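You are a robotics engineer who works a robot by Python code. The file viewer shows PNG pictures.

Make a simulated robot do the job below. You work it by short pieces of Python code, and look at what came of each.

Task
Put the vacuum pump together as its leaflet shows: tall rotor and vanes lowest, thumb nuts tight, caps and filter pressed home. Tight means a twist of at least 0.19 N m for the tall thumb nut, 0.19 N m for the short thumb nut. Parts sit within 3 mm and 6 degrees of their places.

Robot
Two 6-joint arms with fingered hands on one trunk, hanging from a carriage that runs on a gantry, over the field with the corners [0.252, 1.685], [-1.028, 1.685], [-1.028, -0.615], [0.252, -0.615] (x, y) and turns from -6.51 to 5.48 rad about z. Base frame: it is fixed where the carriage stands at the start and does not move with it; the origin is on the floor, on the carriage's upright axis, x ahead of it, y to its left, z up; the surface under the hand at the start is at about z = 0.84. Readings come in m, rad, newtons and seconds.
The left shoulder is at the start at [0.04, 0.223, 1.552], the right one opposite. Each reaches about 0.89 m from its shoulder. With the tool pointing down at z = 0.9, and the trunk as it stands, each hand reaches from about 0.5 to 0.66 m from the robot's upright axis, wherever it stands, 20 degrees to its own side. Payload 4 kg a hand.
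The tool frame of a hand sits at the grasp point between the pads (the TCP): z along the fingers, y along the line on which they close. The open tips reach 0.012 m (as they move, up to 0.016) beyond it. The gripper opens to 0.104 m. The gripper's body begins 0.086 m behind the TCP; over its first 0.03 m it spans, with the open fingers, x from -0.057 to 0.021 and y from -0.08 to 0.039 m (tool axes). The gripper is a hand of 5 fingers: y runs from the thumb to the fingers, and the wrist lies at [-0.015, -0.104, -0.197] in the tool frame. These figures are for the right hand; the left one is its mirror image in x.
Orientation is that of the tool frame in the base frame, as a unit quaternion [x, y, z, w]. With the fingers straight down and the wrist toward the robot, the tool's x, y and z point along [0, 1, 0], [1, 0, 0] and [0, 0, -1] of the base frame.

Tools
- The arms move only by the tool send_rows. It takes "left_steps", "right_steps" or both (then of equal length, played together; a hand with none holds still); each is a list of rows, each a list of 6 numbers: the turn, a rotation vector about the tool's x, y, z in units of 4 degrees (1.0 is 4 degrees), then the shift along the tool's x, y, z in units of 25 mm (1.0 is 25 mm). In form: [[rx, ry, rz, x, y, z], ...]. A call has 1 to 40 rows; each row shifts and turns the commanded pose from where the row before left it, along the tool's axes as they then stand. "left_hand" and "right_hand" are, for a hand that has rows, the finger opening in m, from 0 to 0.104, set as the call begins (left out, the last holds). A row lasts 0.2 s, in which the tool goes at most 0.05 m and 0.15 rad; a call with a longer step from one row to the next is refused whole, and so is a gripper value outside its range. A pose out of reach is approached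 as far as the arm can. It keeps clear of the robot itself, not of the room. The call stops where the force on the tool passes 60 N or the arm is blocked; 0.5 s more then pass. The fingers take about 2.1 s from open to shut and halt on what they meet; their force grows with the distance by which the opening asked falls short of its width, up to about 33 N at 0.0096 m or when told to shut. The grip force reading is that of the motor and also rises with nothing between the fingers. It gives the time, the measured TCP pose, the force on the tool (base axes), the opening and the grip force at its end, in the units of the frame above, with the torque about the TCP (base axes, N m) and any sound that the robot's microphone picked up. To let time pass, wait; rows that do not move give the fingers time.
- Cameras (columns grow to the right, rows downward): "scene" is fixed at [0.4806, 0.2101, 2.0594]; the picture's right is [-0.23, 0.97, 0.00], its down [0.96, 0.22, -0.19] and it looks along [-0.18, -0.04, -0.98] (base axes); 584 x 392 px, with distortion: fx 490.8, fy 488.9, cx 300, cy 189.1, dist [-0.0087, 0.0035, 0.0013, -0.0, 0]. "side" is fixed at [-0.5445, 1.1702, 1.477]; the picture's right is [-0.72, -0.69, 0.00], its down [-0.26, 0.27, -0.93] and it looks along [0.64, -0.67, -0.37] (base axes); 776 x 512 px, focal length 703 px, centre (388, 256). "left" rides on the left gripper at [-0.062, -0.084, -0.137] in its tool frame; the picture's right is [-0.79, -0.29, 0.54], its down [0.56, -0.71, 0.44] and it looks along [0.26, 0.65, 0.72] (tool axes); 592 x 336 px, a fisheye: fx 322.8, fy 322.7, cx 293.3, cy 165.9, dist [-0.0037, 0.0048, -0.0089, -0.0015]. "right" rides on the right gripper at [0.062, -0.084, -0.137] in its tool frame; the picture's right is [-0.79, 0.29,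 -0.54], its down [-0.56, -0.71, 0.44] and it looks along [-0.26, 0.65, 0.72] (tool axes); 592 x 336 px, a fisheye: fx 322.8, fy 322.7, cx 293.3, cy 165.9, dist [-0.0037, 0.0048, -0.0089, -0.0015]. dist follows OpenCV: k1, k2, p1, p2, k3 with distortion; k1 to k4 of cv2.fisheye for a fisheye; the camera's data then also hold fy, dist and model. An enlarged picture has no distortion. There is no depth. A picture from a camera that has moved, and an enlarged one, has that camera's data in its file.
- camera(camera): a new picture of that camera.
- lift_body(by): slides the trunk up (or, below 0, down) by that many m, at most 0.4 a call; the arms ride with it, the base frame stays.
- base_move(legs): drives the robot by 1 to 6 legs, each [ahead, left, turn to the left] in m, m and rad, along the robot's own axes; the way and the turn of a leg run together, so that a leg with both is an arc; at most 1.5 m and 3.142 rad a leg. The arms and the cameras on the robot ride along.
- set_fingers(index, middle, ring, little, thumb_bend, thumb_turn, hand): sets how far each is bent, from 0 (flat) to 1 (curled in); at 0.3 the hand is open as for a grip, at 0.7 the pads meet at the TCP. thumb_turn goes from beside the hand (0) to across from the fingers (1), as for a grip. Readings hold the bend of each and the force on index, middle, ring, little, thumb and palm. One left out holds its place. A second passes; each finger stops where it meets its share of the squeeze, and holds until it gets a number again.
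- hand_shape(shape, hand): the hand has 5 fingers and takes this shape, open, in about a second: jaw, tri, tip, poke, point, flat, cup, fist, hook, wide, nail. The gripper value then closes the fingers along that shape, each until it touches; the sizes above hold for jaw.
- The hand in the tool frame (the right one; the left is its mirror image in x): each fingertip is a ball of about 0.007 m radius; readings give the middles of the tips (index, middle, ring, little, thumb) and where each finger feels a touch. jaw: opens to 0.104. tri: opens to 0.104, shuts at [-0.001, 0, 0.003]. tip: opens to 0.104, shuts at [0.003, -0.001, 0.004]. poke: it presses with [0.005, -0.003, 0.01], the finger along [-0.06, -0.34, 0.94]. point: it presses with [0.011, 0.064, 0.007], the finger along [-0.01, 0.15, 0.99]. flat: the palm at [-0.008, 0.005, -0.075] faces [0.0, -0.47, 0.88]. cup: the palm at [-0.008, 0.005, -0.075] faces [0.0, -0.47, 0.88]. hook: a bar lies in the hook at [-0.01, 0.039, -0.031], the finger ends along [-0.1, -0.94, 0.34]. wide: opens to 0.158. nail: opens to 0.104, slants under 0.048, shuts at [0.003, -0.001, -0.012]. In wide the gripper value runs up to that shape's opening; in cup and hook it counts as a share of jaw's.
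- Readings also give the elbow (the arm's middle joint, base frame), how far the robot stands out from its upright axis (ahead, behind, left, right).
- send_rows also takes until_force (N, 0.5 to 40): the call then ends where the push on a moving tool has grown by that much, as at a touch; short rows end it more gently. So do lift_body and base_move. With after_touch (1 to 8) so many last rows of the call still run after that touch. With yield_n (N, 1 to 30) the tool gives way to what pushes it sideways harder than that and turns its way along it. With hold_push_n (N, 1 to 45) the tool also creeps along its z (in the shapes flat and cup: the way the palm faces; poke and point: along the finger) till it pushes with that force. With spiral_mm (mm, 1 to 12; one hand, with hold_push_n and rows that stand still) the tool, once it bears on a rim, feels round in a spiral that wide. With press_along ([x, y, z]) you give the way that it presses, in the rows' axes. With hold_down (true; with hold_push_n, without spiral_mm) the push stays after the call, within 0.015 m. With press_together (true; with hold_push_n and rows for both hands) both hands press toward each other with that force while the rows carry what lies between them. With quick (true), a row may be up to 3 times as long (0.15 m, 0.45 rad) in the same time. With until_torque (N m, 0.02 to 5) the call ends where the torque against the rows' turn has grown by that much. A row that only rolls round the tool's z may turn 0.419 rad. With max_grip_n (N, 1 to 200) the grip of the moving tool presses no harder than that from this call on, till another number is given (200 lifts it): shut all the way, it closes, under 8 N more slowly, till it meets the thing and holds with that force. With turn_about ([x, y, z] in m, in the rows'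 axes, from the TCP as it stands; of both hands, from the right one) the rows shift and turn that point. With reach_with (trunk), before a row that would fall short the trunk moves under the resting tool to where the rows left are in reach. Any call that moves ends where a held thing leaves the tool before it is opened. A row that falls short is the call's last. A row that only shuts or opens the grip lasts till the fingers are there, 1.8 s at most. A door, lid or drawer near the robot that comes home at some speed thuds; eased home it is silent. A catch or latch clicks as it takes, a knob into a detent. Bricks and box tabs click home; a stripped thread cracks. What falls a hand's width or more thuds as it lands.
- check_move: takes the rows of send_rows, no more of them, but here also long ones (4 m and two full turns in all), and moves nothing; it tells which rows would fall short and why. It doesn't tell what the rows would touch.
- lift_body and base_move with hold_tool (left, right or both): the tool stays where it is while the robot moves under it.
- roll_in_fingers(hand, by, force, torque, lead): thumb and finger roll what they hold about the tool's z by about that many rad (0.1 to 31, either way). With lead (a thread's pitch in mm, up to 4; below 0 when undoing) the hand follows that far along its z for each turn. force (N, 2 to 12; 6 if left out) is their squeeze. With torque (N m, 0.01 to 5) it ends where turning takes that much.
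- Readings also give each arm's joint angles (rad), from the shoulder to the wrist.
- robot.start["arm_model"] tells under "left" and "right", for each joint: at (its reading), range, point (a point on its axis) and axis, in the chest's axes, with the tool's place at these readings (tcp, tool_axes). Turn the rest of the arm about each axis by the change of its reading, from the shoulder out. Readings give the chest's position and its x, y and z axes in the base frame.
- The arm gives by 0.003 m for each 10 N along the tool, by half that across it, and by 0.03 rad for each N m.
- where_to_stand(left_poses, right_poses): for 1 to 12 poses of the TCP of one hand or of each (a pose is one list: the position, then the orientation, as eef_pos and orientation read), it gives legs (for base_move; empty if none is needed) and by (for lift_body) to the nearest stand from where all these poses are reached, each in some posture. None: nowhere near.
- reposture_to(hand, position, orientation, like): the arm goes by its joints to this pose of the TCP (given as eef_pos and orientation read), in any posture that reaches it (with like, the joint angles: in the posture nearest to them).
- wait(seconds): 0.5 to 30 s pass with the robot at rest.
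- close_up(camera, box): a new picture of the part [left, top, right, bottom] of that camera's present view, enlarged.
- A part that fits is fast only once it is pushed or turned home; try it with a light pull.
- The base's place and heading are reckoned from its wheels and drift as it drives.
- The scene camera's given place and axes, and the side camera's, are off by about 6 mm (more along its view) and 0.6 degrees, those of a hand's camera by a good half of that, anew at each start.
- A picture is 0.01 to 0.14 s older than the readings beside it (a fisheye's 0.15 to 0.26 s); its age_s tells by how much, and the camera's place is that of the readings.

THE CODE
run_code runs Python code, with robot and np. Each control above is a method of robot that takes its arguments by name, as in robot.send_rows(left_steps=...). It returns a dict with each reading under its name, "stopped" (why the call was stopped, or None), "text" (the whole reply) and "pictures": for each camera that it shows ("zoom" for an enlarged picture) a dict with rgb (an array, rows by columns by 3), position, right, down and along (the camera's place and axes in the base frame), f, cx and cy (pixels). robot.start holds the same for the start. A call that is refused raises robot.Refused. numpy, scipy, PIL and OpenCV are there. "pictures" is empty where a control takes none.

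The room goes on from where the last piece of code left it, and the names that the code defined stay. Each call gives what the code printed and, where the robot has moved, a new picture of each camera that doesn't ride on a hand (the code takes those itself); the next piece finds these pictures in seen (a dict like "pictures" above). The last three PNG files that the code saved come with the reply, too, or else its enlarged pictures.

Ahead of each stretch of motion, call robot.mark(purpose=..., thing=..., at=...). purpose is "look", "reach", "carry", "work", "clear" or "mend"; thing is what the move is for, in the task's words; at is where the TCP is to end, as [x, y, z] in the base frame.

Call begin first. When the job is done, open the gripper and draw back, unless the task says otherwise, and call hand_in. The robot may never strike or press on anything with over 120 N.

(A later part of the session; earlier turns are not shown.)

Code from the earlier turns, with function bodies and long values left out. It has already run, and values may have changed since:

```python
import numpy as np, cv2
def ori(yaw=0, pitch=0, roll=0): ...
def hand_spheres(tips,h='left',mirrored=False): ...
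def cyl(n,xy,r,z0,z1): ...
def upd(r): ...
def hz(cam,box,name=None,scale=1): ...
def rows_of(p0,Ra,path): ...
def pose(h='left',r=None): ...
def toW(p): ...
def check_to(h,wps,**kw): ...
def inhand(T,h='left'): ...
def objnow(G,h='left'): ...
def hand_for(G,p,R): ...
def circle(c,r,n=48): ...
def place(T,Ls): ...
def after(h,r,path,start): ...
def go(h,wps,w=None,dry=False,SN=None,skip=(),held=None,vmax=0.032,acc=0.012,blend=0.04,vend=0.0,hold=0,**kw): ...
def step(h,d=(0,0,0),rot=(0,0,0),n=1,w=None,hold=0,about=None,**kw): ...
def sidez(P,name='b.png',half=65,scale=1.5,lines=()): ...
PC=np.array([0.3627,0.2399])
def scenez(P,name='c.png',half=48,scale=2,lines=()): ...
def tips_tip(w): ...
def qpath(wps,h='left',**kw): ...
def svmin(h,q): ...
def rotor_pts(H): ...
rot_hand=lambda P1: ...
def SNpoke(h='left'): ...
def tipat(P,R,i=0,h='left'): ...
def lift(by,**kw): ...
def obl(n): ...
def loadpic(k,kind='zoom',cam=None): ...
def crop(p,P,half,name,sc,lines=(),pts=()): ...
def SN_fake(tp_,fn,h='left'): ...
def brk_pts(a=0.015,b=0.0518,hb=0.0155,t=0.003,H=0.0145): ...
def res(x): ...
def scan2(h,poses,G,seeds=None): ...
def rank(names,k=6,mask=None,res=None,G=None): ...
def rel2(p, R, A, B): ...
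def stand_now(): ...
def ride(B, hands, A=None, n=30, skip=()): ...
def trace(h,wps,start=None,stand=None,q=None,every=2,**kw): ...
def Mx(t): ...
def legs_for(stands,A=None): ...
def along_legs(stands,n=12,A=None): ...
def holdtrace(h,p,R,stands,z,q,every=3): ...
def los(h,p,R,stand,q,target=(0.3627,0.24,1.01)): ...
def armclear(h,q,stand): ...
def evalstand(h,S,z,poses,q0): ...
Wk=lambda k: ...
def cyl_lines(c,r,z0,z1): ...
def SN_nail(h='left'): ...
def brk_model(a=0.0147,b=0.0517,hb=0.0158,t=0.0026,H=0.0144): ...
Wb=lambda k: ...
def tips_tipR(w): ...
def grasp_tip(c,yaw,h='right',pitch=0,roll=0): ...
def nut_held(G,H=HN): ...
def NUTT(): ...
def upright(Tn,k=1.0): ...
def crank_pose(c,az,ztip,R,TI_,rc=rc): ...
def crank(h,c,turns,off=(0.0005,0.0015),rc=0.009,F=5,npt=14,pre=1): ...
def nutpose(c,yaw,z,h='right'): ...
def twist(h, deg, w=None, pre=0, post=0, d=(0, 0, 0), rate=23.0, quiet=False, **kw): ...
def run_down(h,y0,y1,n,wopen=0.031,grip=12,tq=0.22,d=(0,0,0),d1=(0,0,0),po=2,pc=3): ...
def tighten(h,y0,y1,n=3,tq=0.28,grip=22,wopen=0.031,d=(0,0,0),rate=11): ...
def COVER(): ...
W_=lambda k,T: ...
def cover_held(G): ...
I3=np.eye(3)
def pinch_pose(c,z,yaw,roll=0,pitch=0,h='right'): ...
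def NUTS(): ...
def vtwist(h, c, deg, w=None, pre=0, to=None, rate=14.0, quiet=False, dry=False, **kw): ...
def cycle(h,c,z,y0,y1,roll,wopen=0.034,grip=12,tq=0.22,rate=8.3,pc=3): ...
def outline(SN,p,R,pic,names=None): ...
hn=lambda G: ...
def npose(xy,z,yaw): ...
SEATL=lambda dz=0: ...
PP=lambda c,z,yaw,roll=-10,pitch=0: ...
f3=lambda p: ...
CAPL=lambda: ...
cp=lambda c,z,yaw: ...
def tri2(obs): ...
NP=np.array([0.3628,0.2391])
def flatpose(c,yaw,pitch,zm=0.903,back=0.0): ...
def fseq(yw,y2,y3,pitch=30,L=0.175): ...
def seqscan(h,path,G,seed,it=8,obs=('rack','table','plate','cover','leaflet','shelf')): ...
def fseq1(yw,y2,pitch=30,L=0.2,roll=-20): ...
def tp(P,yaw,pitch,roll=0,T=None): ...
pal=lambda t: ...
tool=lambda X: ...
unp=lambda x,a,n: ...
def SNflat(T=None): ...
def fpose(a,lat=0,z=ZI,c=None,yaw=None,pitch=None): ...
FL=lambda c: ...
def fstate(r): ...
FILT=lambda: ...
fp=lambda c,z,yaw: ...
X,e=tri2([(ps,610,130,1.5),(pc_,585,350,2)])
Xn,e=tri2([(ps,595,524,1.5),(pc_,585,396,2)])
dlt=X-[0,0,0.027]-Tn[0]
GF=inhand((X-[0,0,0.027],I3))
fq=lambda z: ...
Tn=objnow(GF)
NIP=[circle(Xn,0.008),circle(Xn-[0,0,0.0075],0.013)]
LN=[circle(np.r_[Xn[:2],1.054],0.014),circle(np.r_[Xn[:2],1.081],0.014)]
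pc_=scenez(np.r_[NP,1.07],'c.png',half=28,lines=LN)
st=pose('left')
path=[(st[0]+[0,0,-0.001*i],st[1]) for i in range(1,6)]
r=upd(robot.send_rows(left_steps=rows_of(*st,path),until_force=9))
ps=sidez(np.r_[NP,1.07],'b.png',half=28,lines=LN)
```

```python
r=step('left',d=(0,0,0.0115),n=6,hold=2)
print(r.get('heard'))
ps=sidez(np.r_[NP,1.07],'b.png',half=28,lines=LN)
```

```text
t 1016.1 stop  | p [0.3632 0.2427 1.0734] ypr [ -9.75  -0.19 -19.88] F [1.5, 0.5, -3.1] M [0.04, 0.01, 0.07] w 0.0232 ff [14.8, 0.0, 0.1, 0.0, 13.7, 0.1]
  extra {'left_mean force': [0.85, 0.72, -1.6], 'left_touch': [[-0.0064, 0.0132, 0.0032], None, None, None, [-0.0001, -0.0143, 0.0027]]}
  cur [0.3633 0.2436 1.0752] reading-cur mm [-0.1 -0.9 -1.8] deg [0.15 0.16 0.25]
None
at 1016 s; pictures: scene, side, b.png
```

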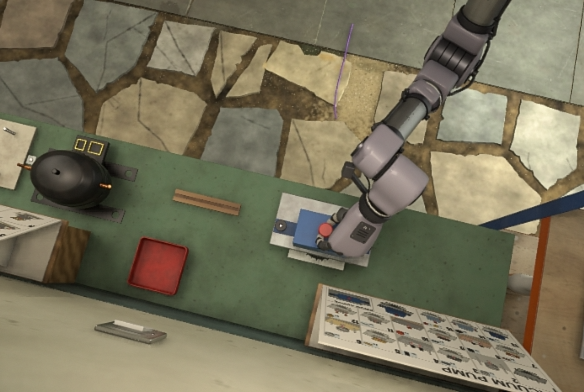

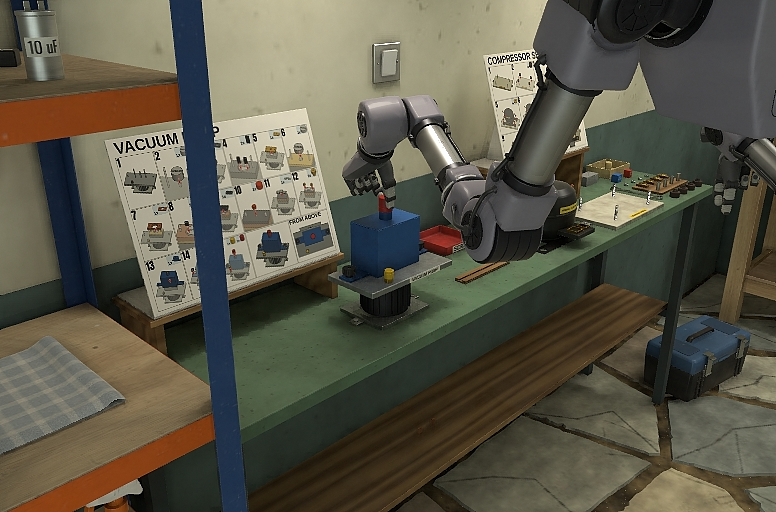

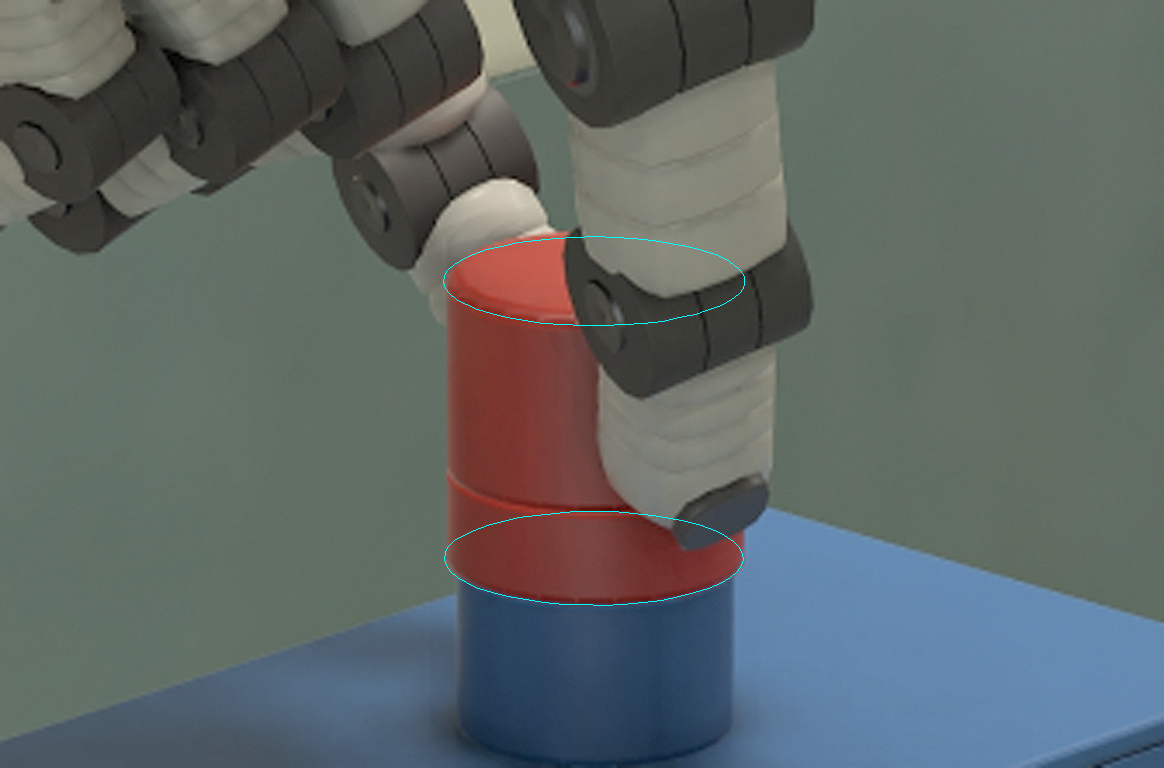

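```python
cyl('filter',Xn[:2],0.014,1.054,1.0815)
p0,Ra=pose('left')
wX=[(p0+[0,0.002,0.035],Ra),(np.array([0.25,0.25,1.15]),ori(-14,12,-10))]
go('left',wX,dry='check',SN=hand_spheres(tips_tip(0.06),'left'),skip=('cnip',))
txt,pth=check_to('left',wX); assert 'every row is in reach' in txt, txt
robot.mark(purpose='clear',thing='filter',at=f3(wX[-1][0]))
r=go('left',wX,w=0.06,pre=4,max_grip_n=200)
print(r.get('heard'))
ps=sidez(np.r_[PC,0.99],'b.png',half=85)
pc_=scenez(np.r_[PC,0.98],'c.png',half=75)
```

```text
rows 8 ik err 0.0301 margin 0.00 dq 0.11 sv 0.094@7 clear [(14.2, 'filter', 't2', 0), (29.7, 'cover', 'tT', 0), (100.9, 'leaflet', 'i1', 0), (111.1, 'ycap', 'tT', 0)] arm (167.8, 'filter', 'arm')
left hand would fall short: row 7, 8 (row 7: the arm would meet the robot's body; short by 0.004 m and 0.017 rad; the last pose is in reach with the trunk moved by 0.1 m; with reach_with the robot looks for a place from which the rows are in reach)
Traceback (most recent call last):
  File "code317", line 5, in <module>
    txt,pth=check_to('left',wX); assert 'every row is in reach' in txt, txt
                                        ^^^^^^^^^^^^^^^^^^^^^^^^^^^^^^
AssertionError: left hand would fall short: row 7, 8 (row 7: the arm would meet the robot's body; short by 0.004 m and 0.017 rad; the last pose is in reach with the trunk moved by 0.1 m; with reach_with the robot looks for a place from which the rows are in reach)
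at 1016 s; pictures: scene, side
```

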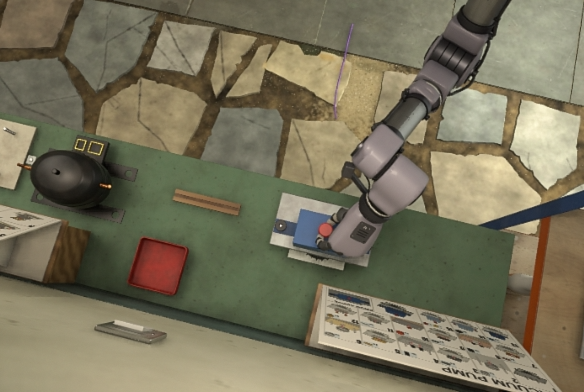

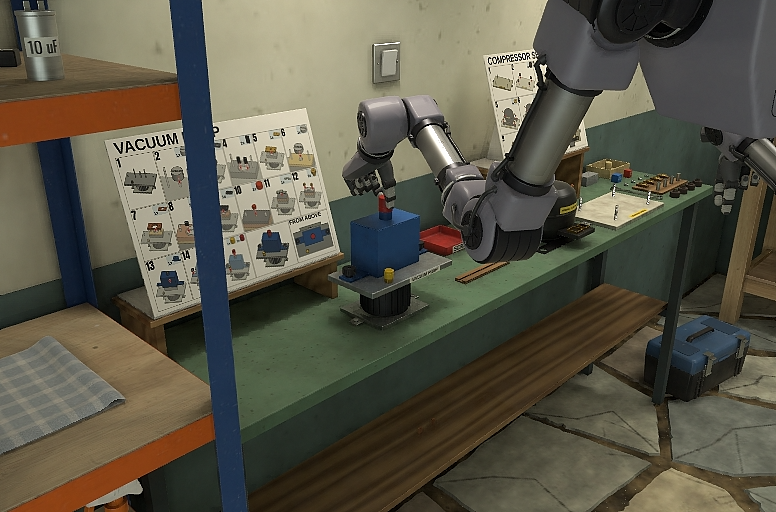

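```python
wX=[(p0+[0,0.004,0.035],Ra),(np.array([0.30,0.35,1.15]),ori(-10,10,-15))]
go('left',wX,dry=True,SN=hand_spheres(tips_tip(0.06),'left'),skip=('cnip',))
txt,pth=check_to('left',wX); assert 'every row is in reach' in txt, txt
robot.mark(purpose='clear',thing='filter',at=f3(wX[-1][0]))
r=go('left',wX,w=0.06,pre=4,max_grip_n=200)
print(r.get('heard'))
ps=sidez(np.r_[PC,0.99],'b.png',half=85)
pc_=scenez(np.r_[PC,0.98],'c.png',half=75)
```

```text
rows 8 ik err 0.0000 margin 0.26 dq 0.11 sv 0.080@7 clear [(14.2, 'filter', 't2', 0), (29.6, 'cover', 'tT', 0), (100.8, 'leaflet', 'i1', 0), (111.0, 'ycap', 'tT', 0)] arm (167.9, 'filter', 'arm')
t 1020.3 stop  | p [0.2994 0.3497 1.1504] ypr [ -9.82   9.73 -14.8 ] F [0.1, -0.1, -0.2] M [-0.05, -0.01, -0.01] w 0.059 ff [0.0, 0.1, 0.0, 0.0, 0.0, 0.1]
  cur [0.3  0.35 1.15] reading-cur mm [-0.6 -0.3  0.4] deg [0.24 0.23 0.21]
None
at 1020 s; pictures: scene, side, b.png, c.png
```

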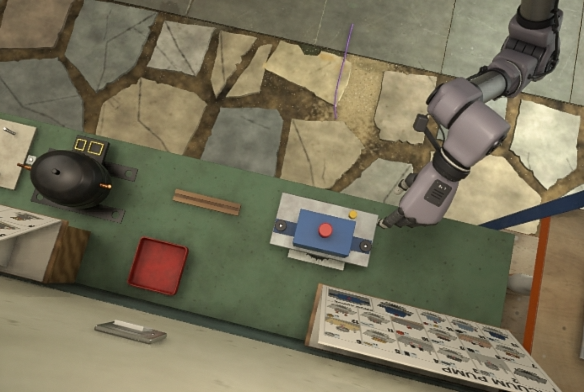

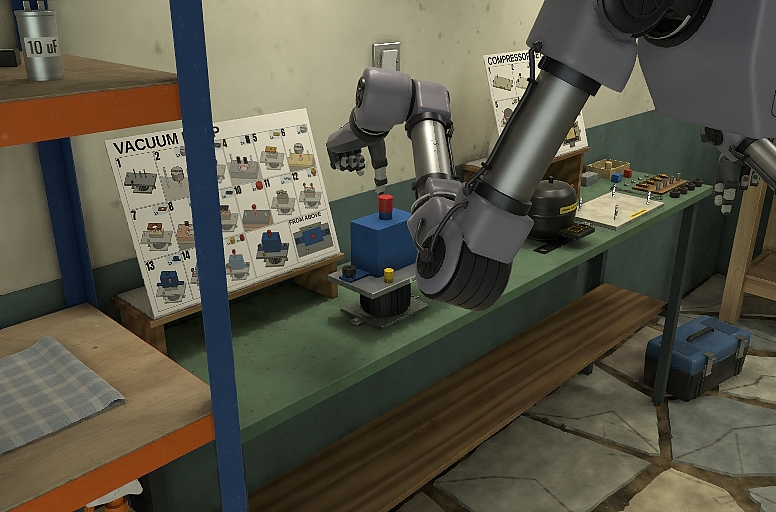

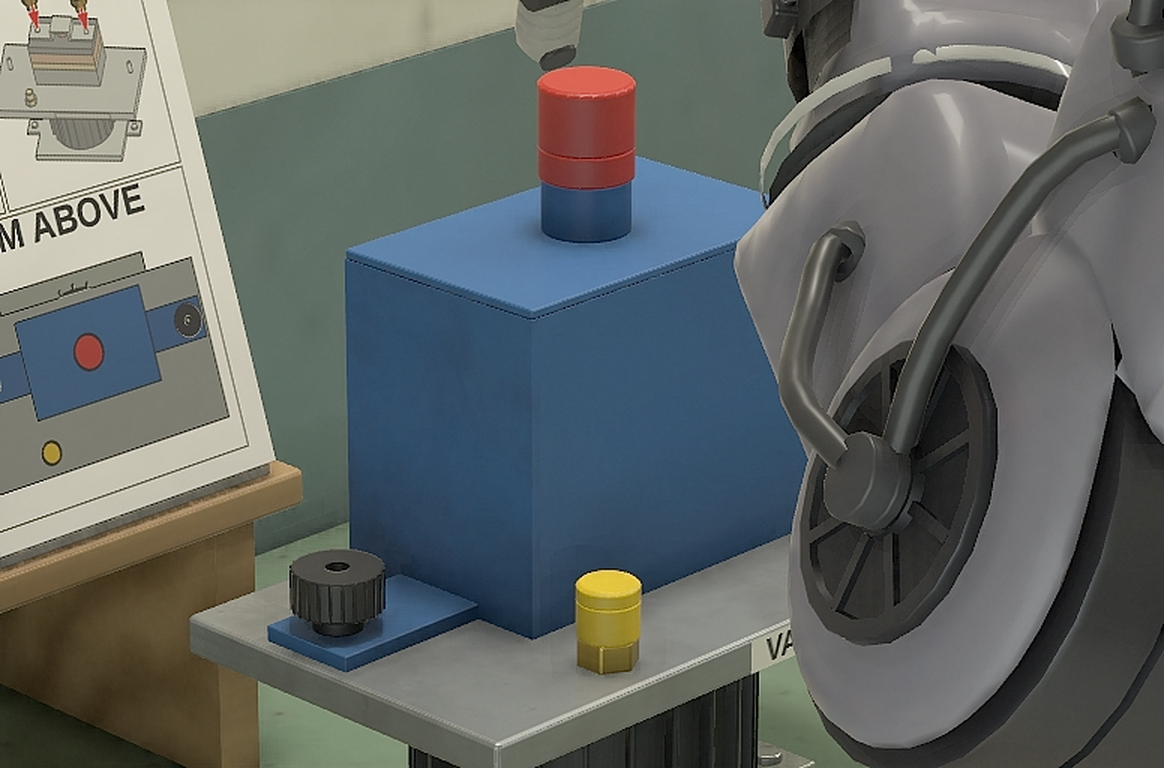

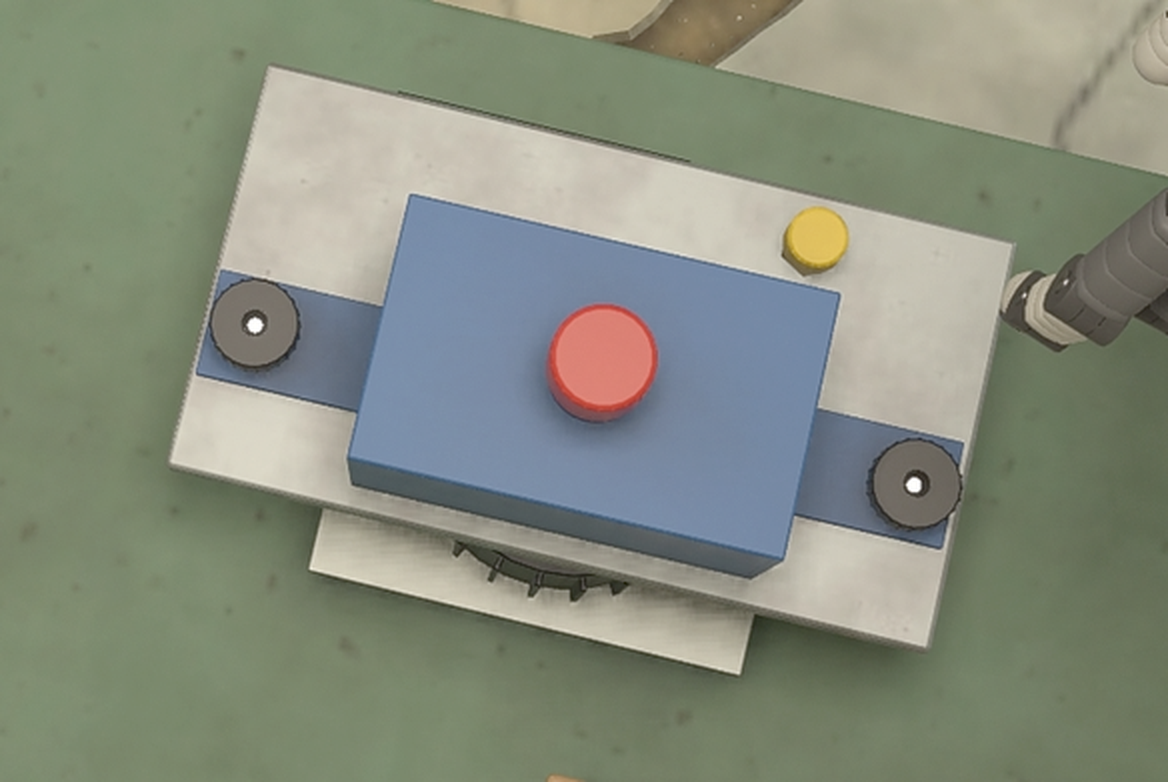

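```python
from PIL import Image
a=robot.start['pictures']['scene']['rgb']; b=robot.camera(camera='scene')['pictures']['scene']['rgb']
im=np.vstack([np.array(a)[100:370],np.array(b)[100:370]])
Image.fromarray(im.astype(np.uint8)).resize((1168,1080),Image.LANCZOS).save('a.png')
a=robot.start['pictures']['side']['rgb']; b=robot.camera(camera='side')['pictures']['side']['rgb']
Image.fromarray(np.vstack([np.array(a),np.array(b)]).astype(np.uint8)).save('c.png')
q=hz('side',[100,100,345,325],'b.png',1.5)
```

```text
at 1020 s; pictures: a.png, c.png, b.png
```

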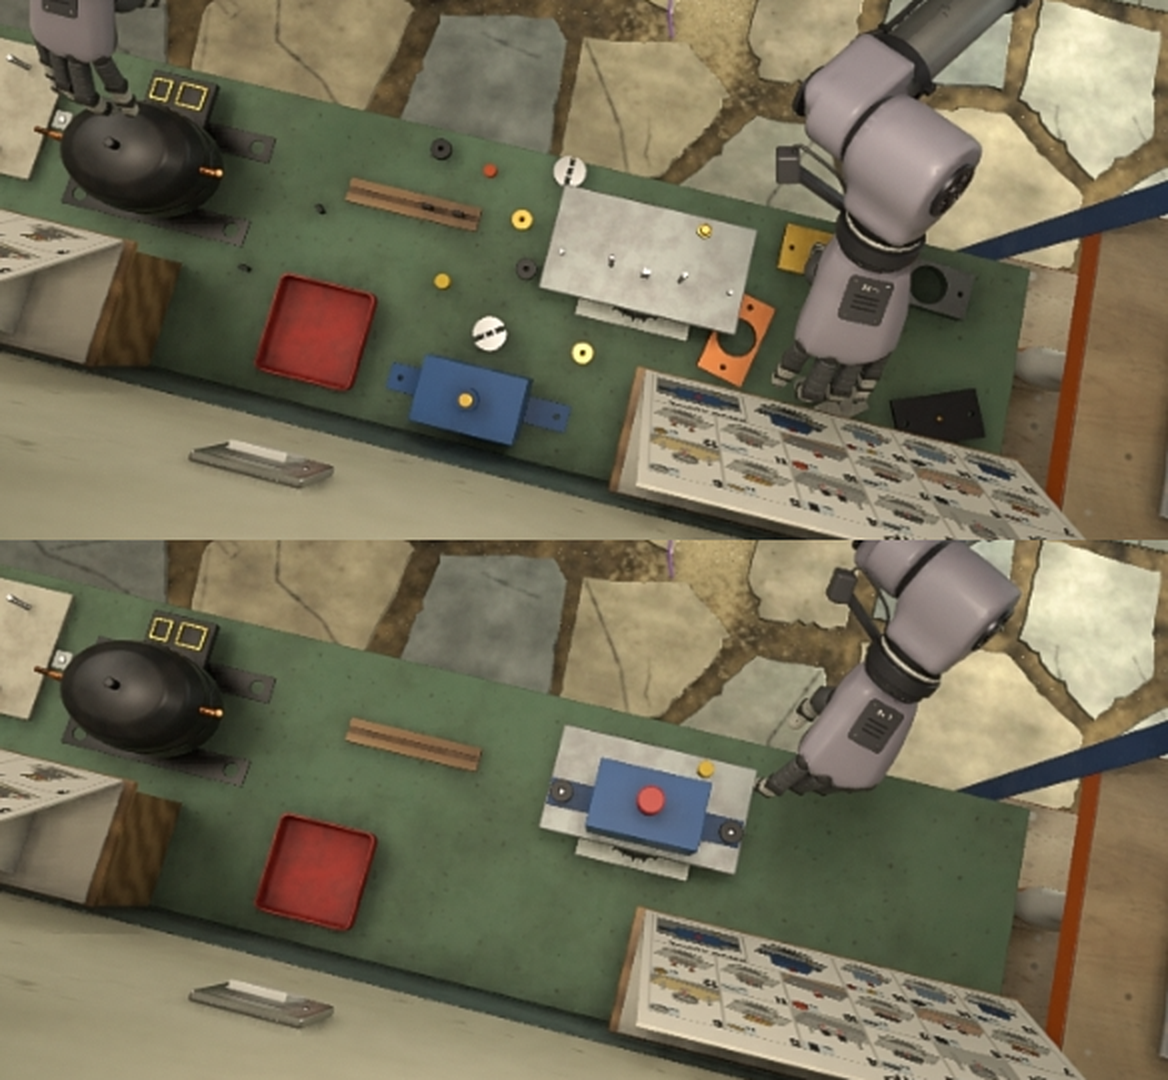

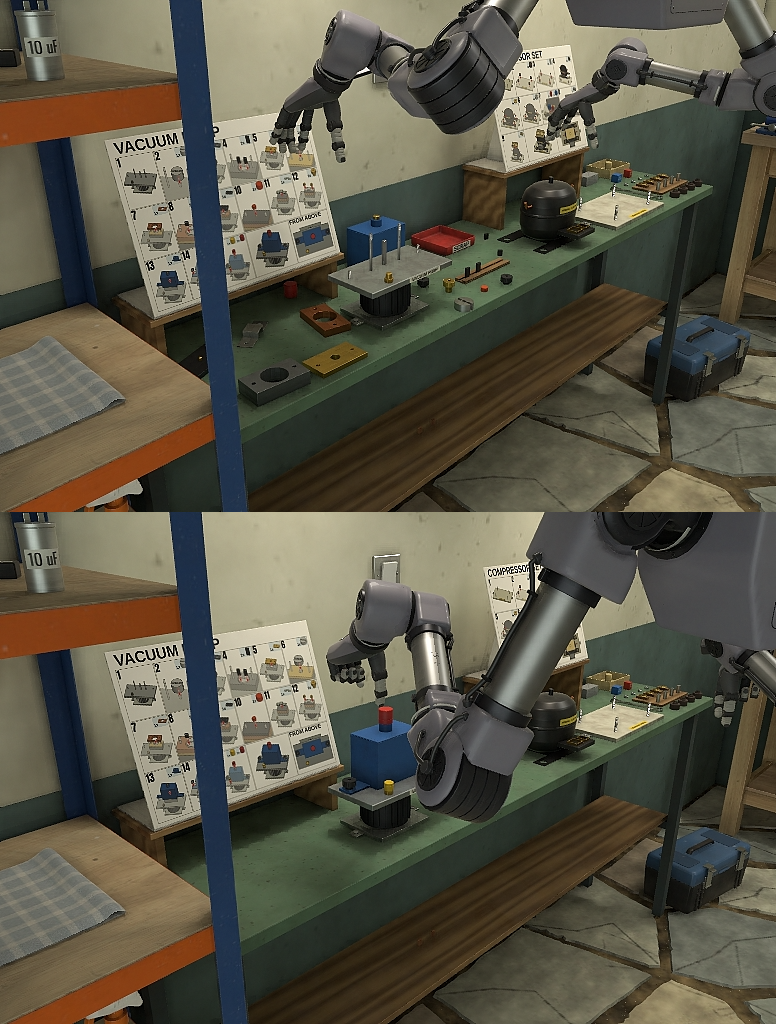

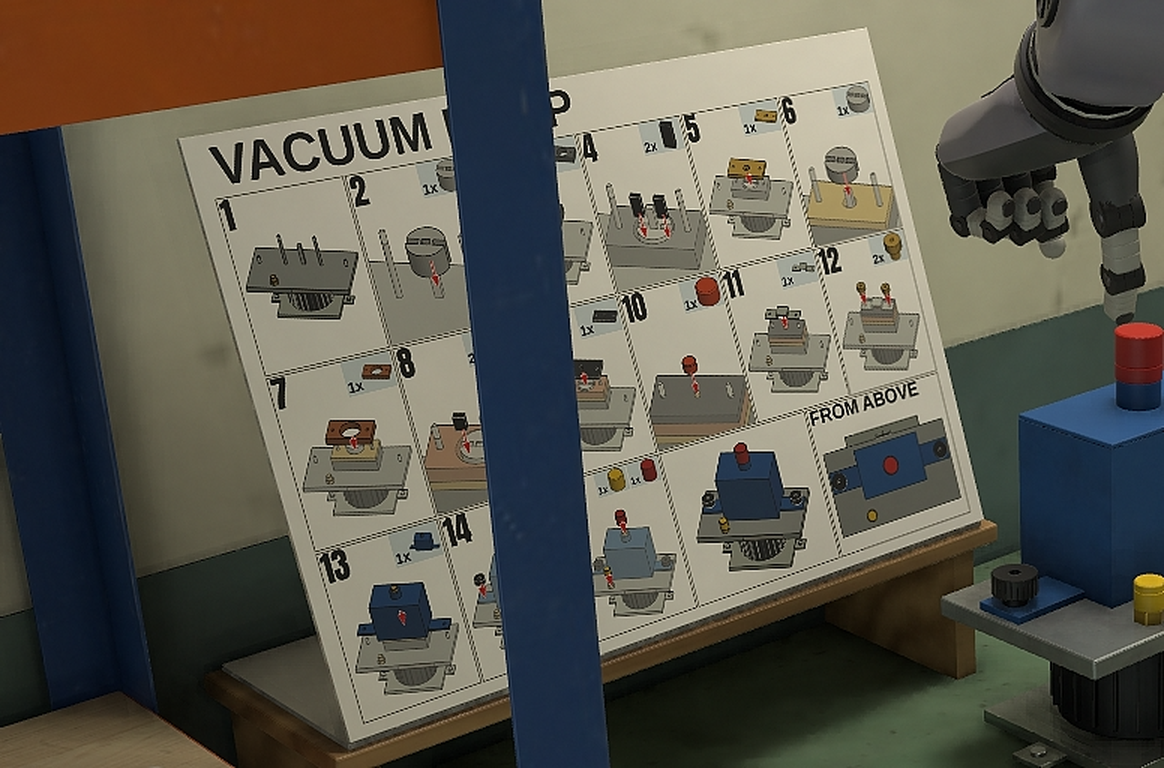

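Request:
hand_in()

```text
Handed in.
```

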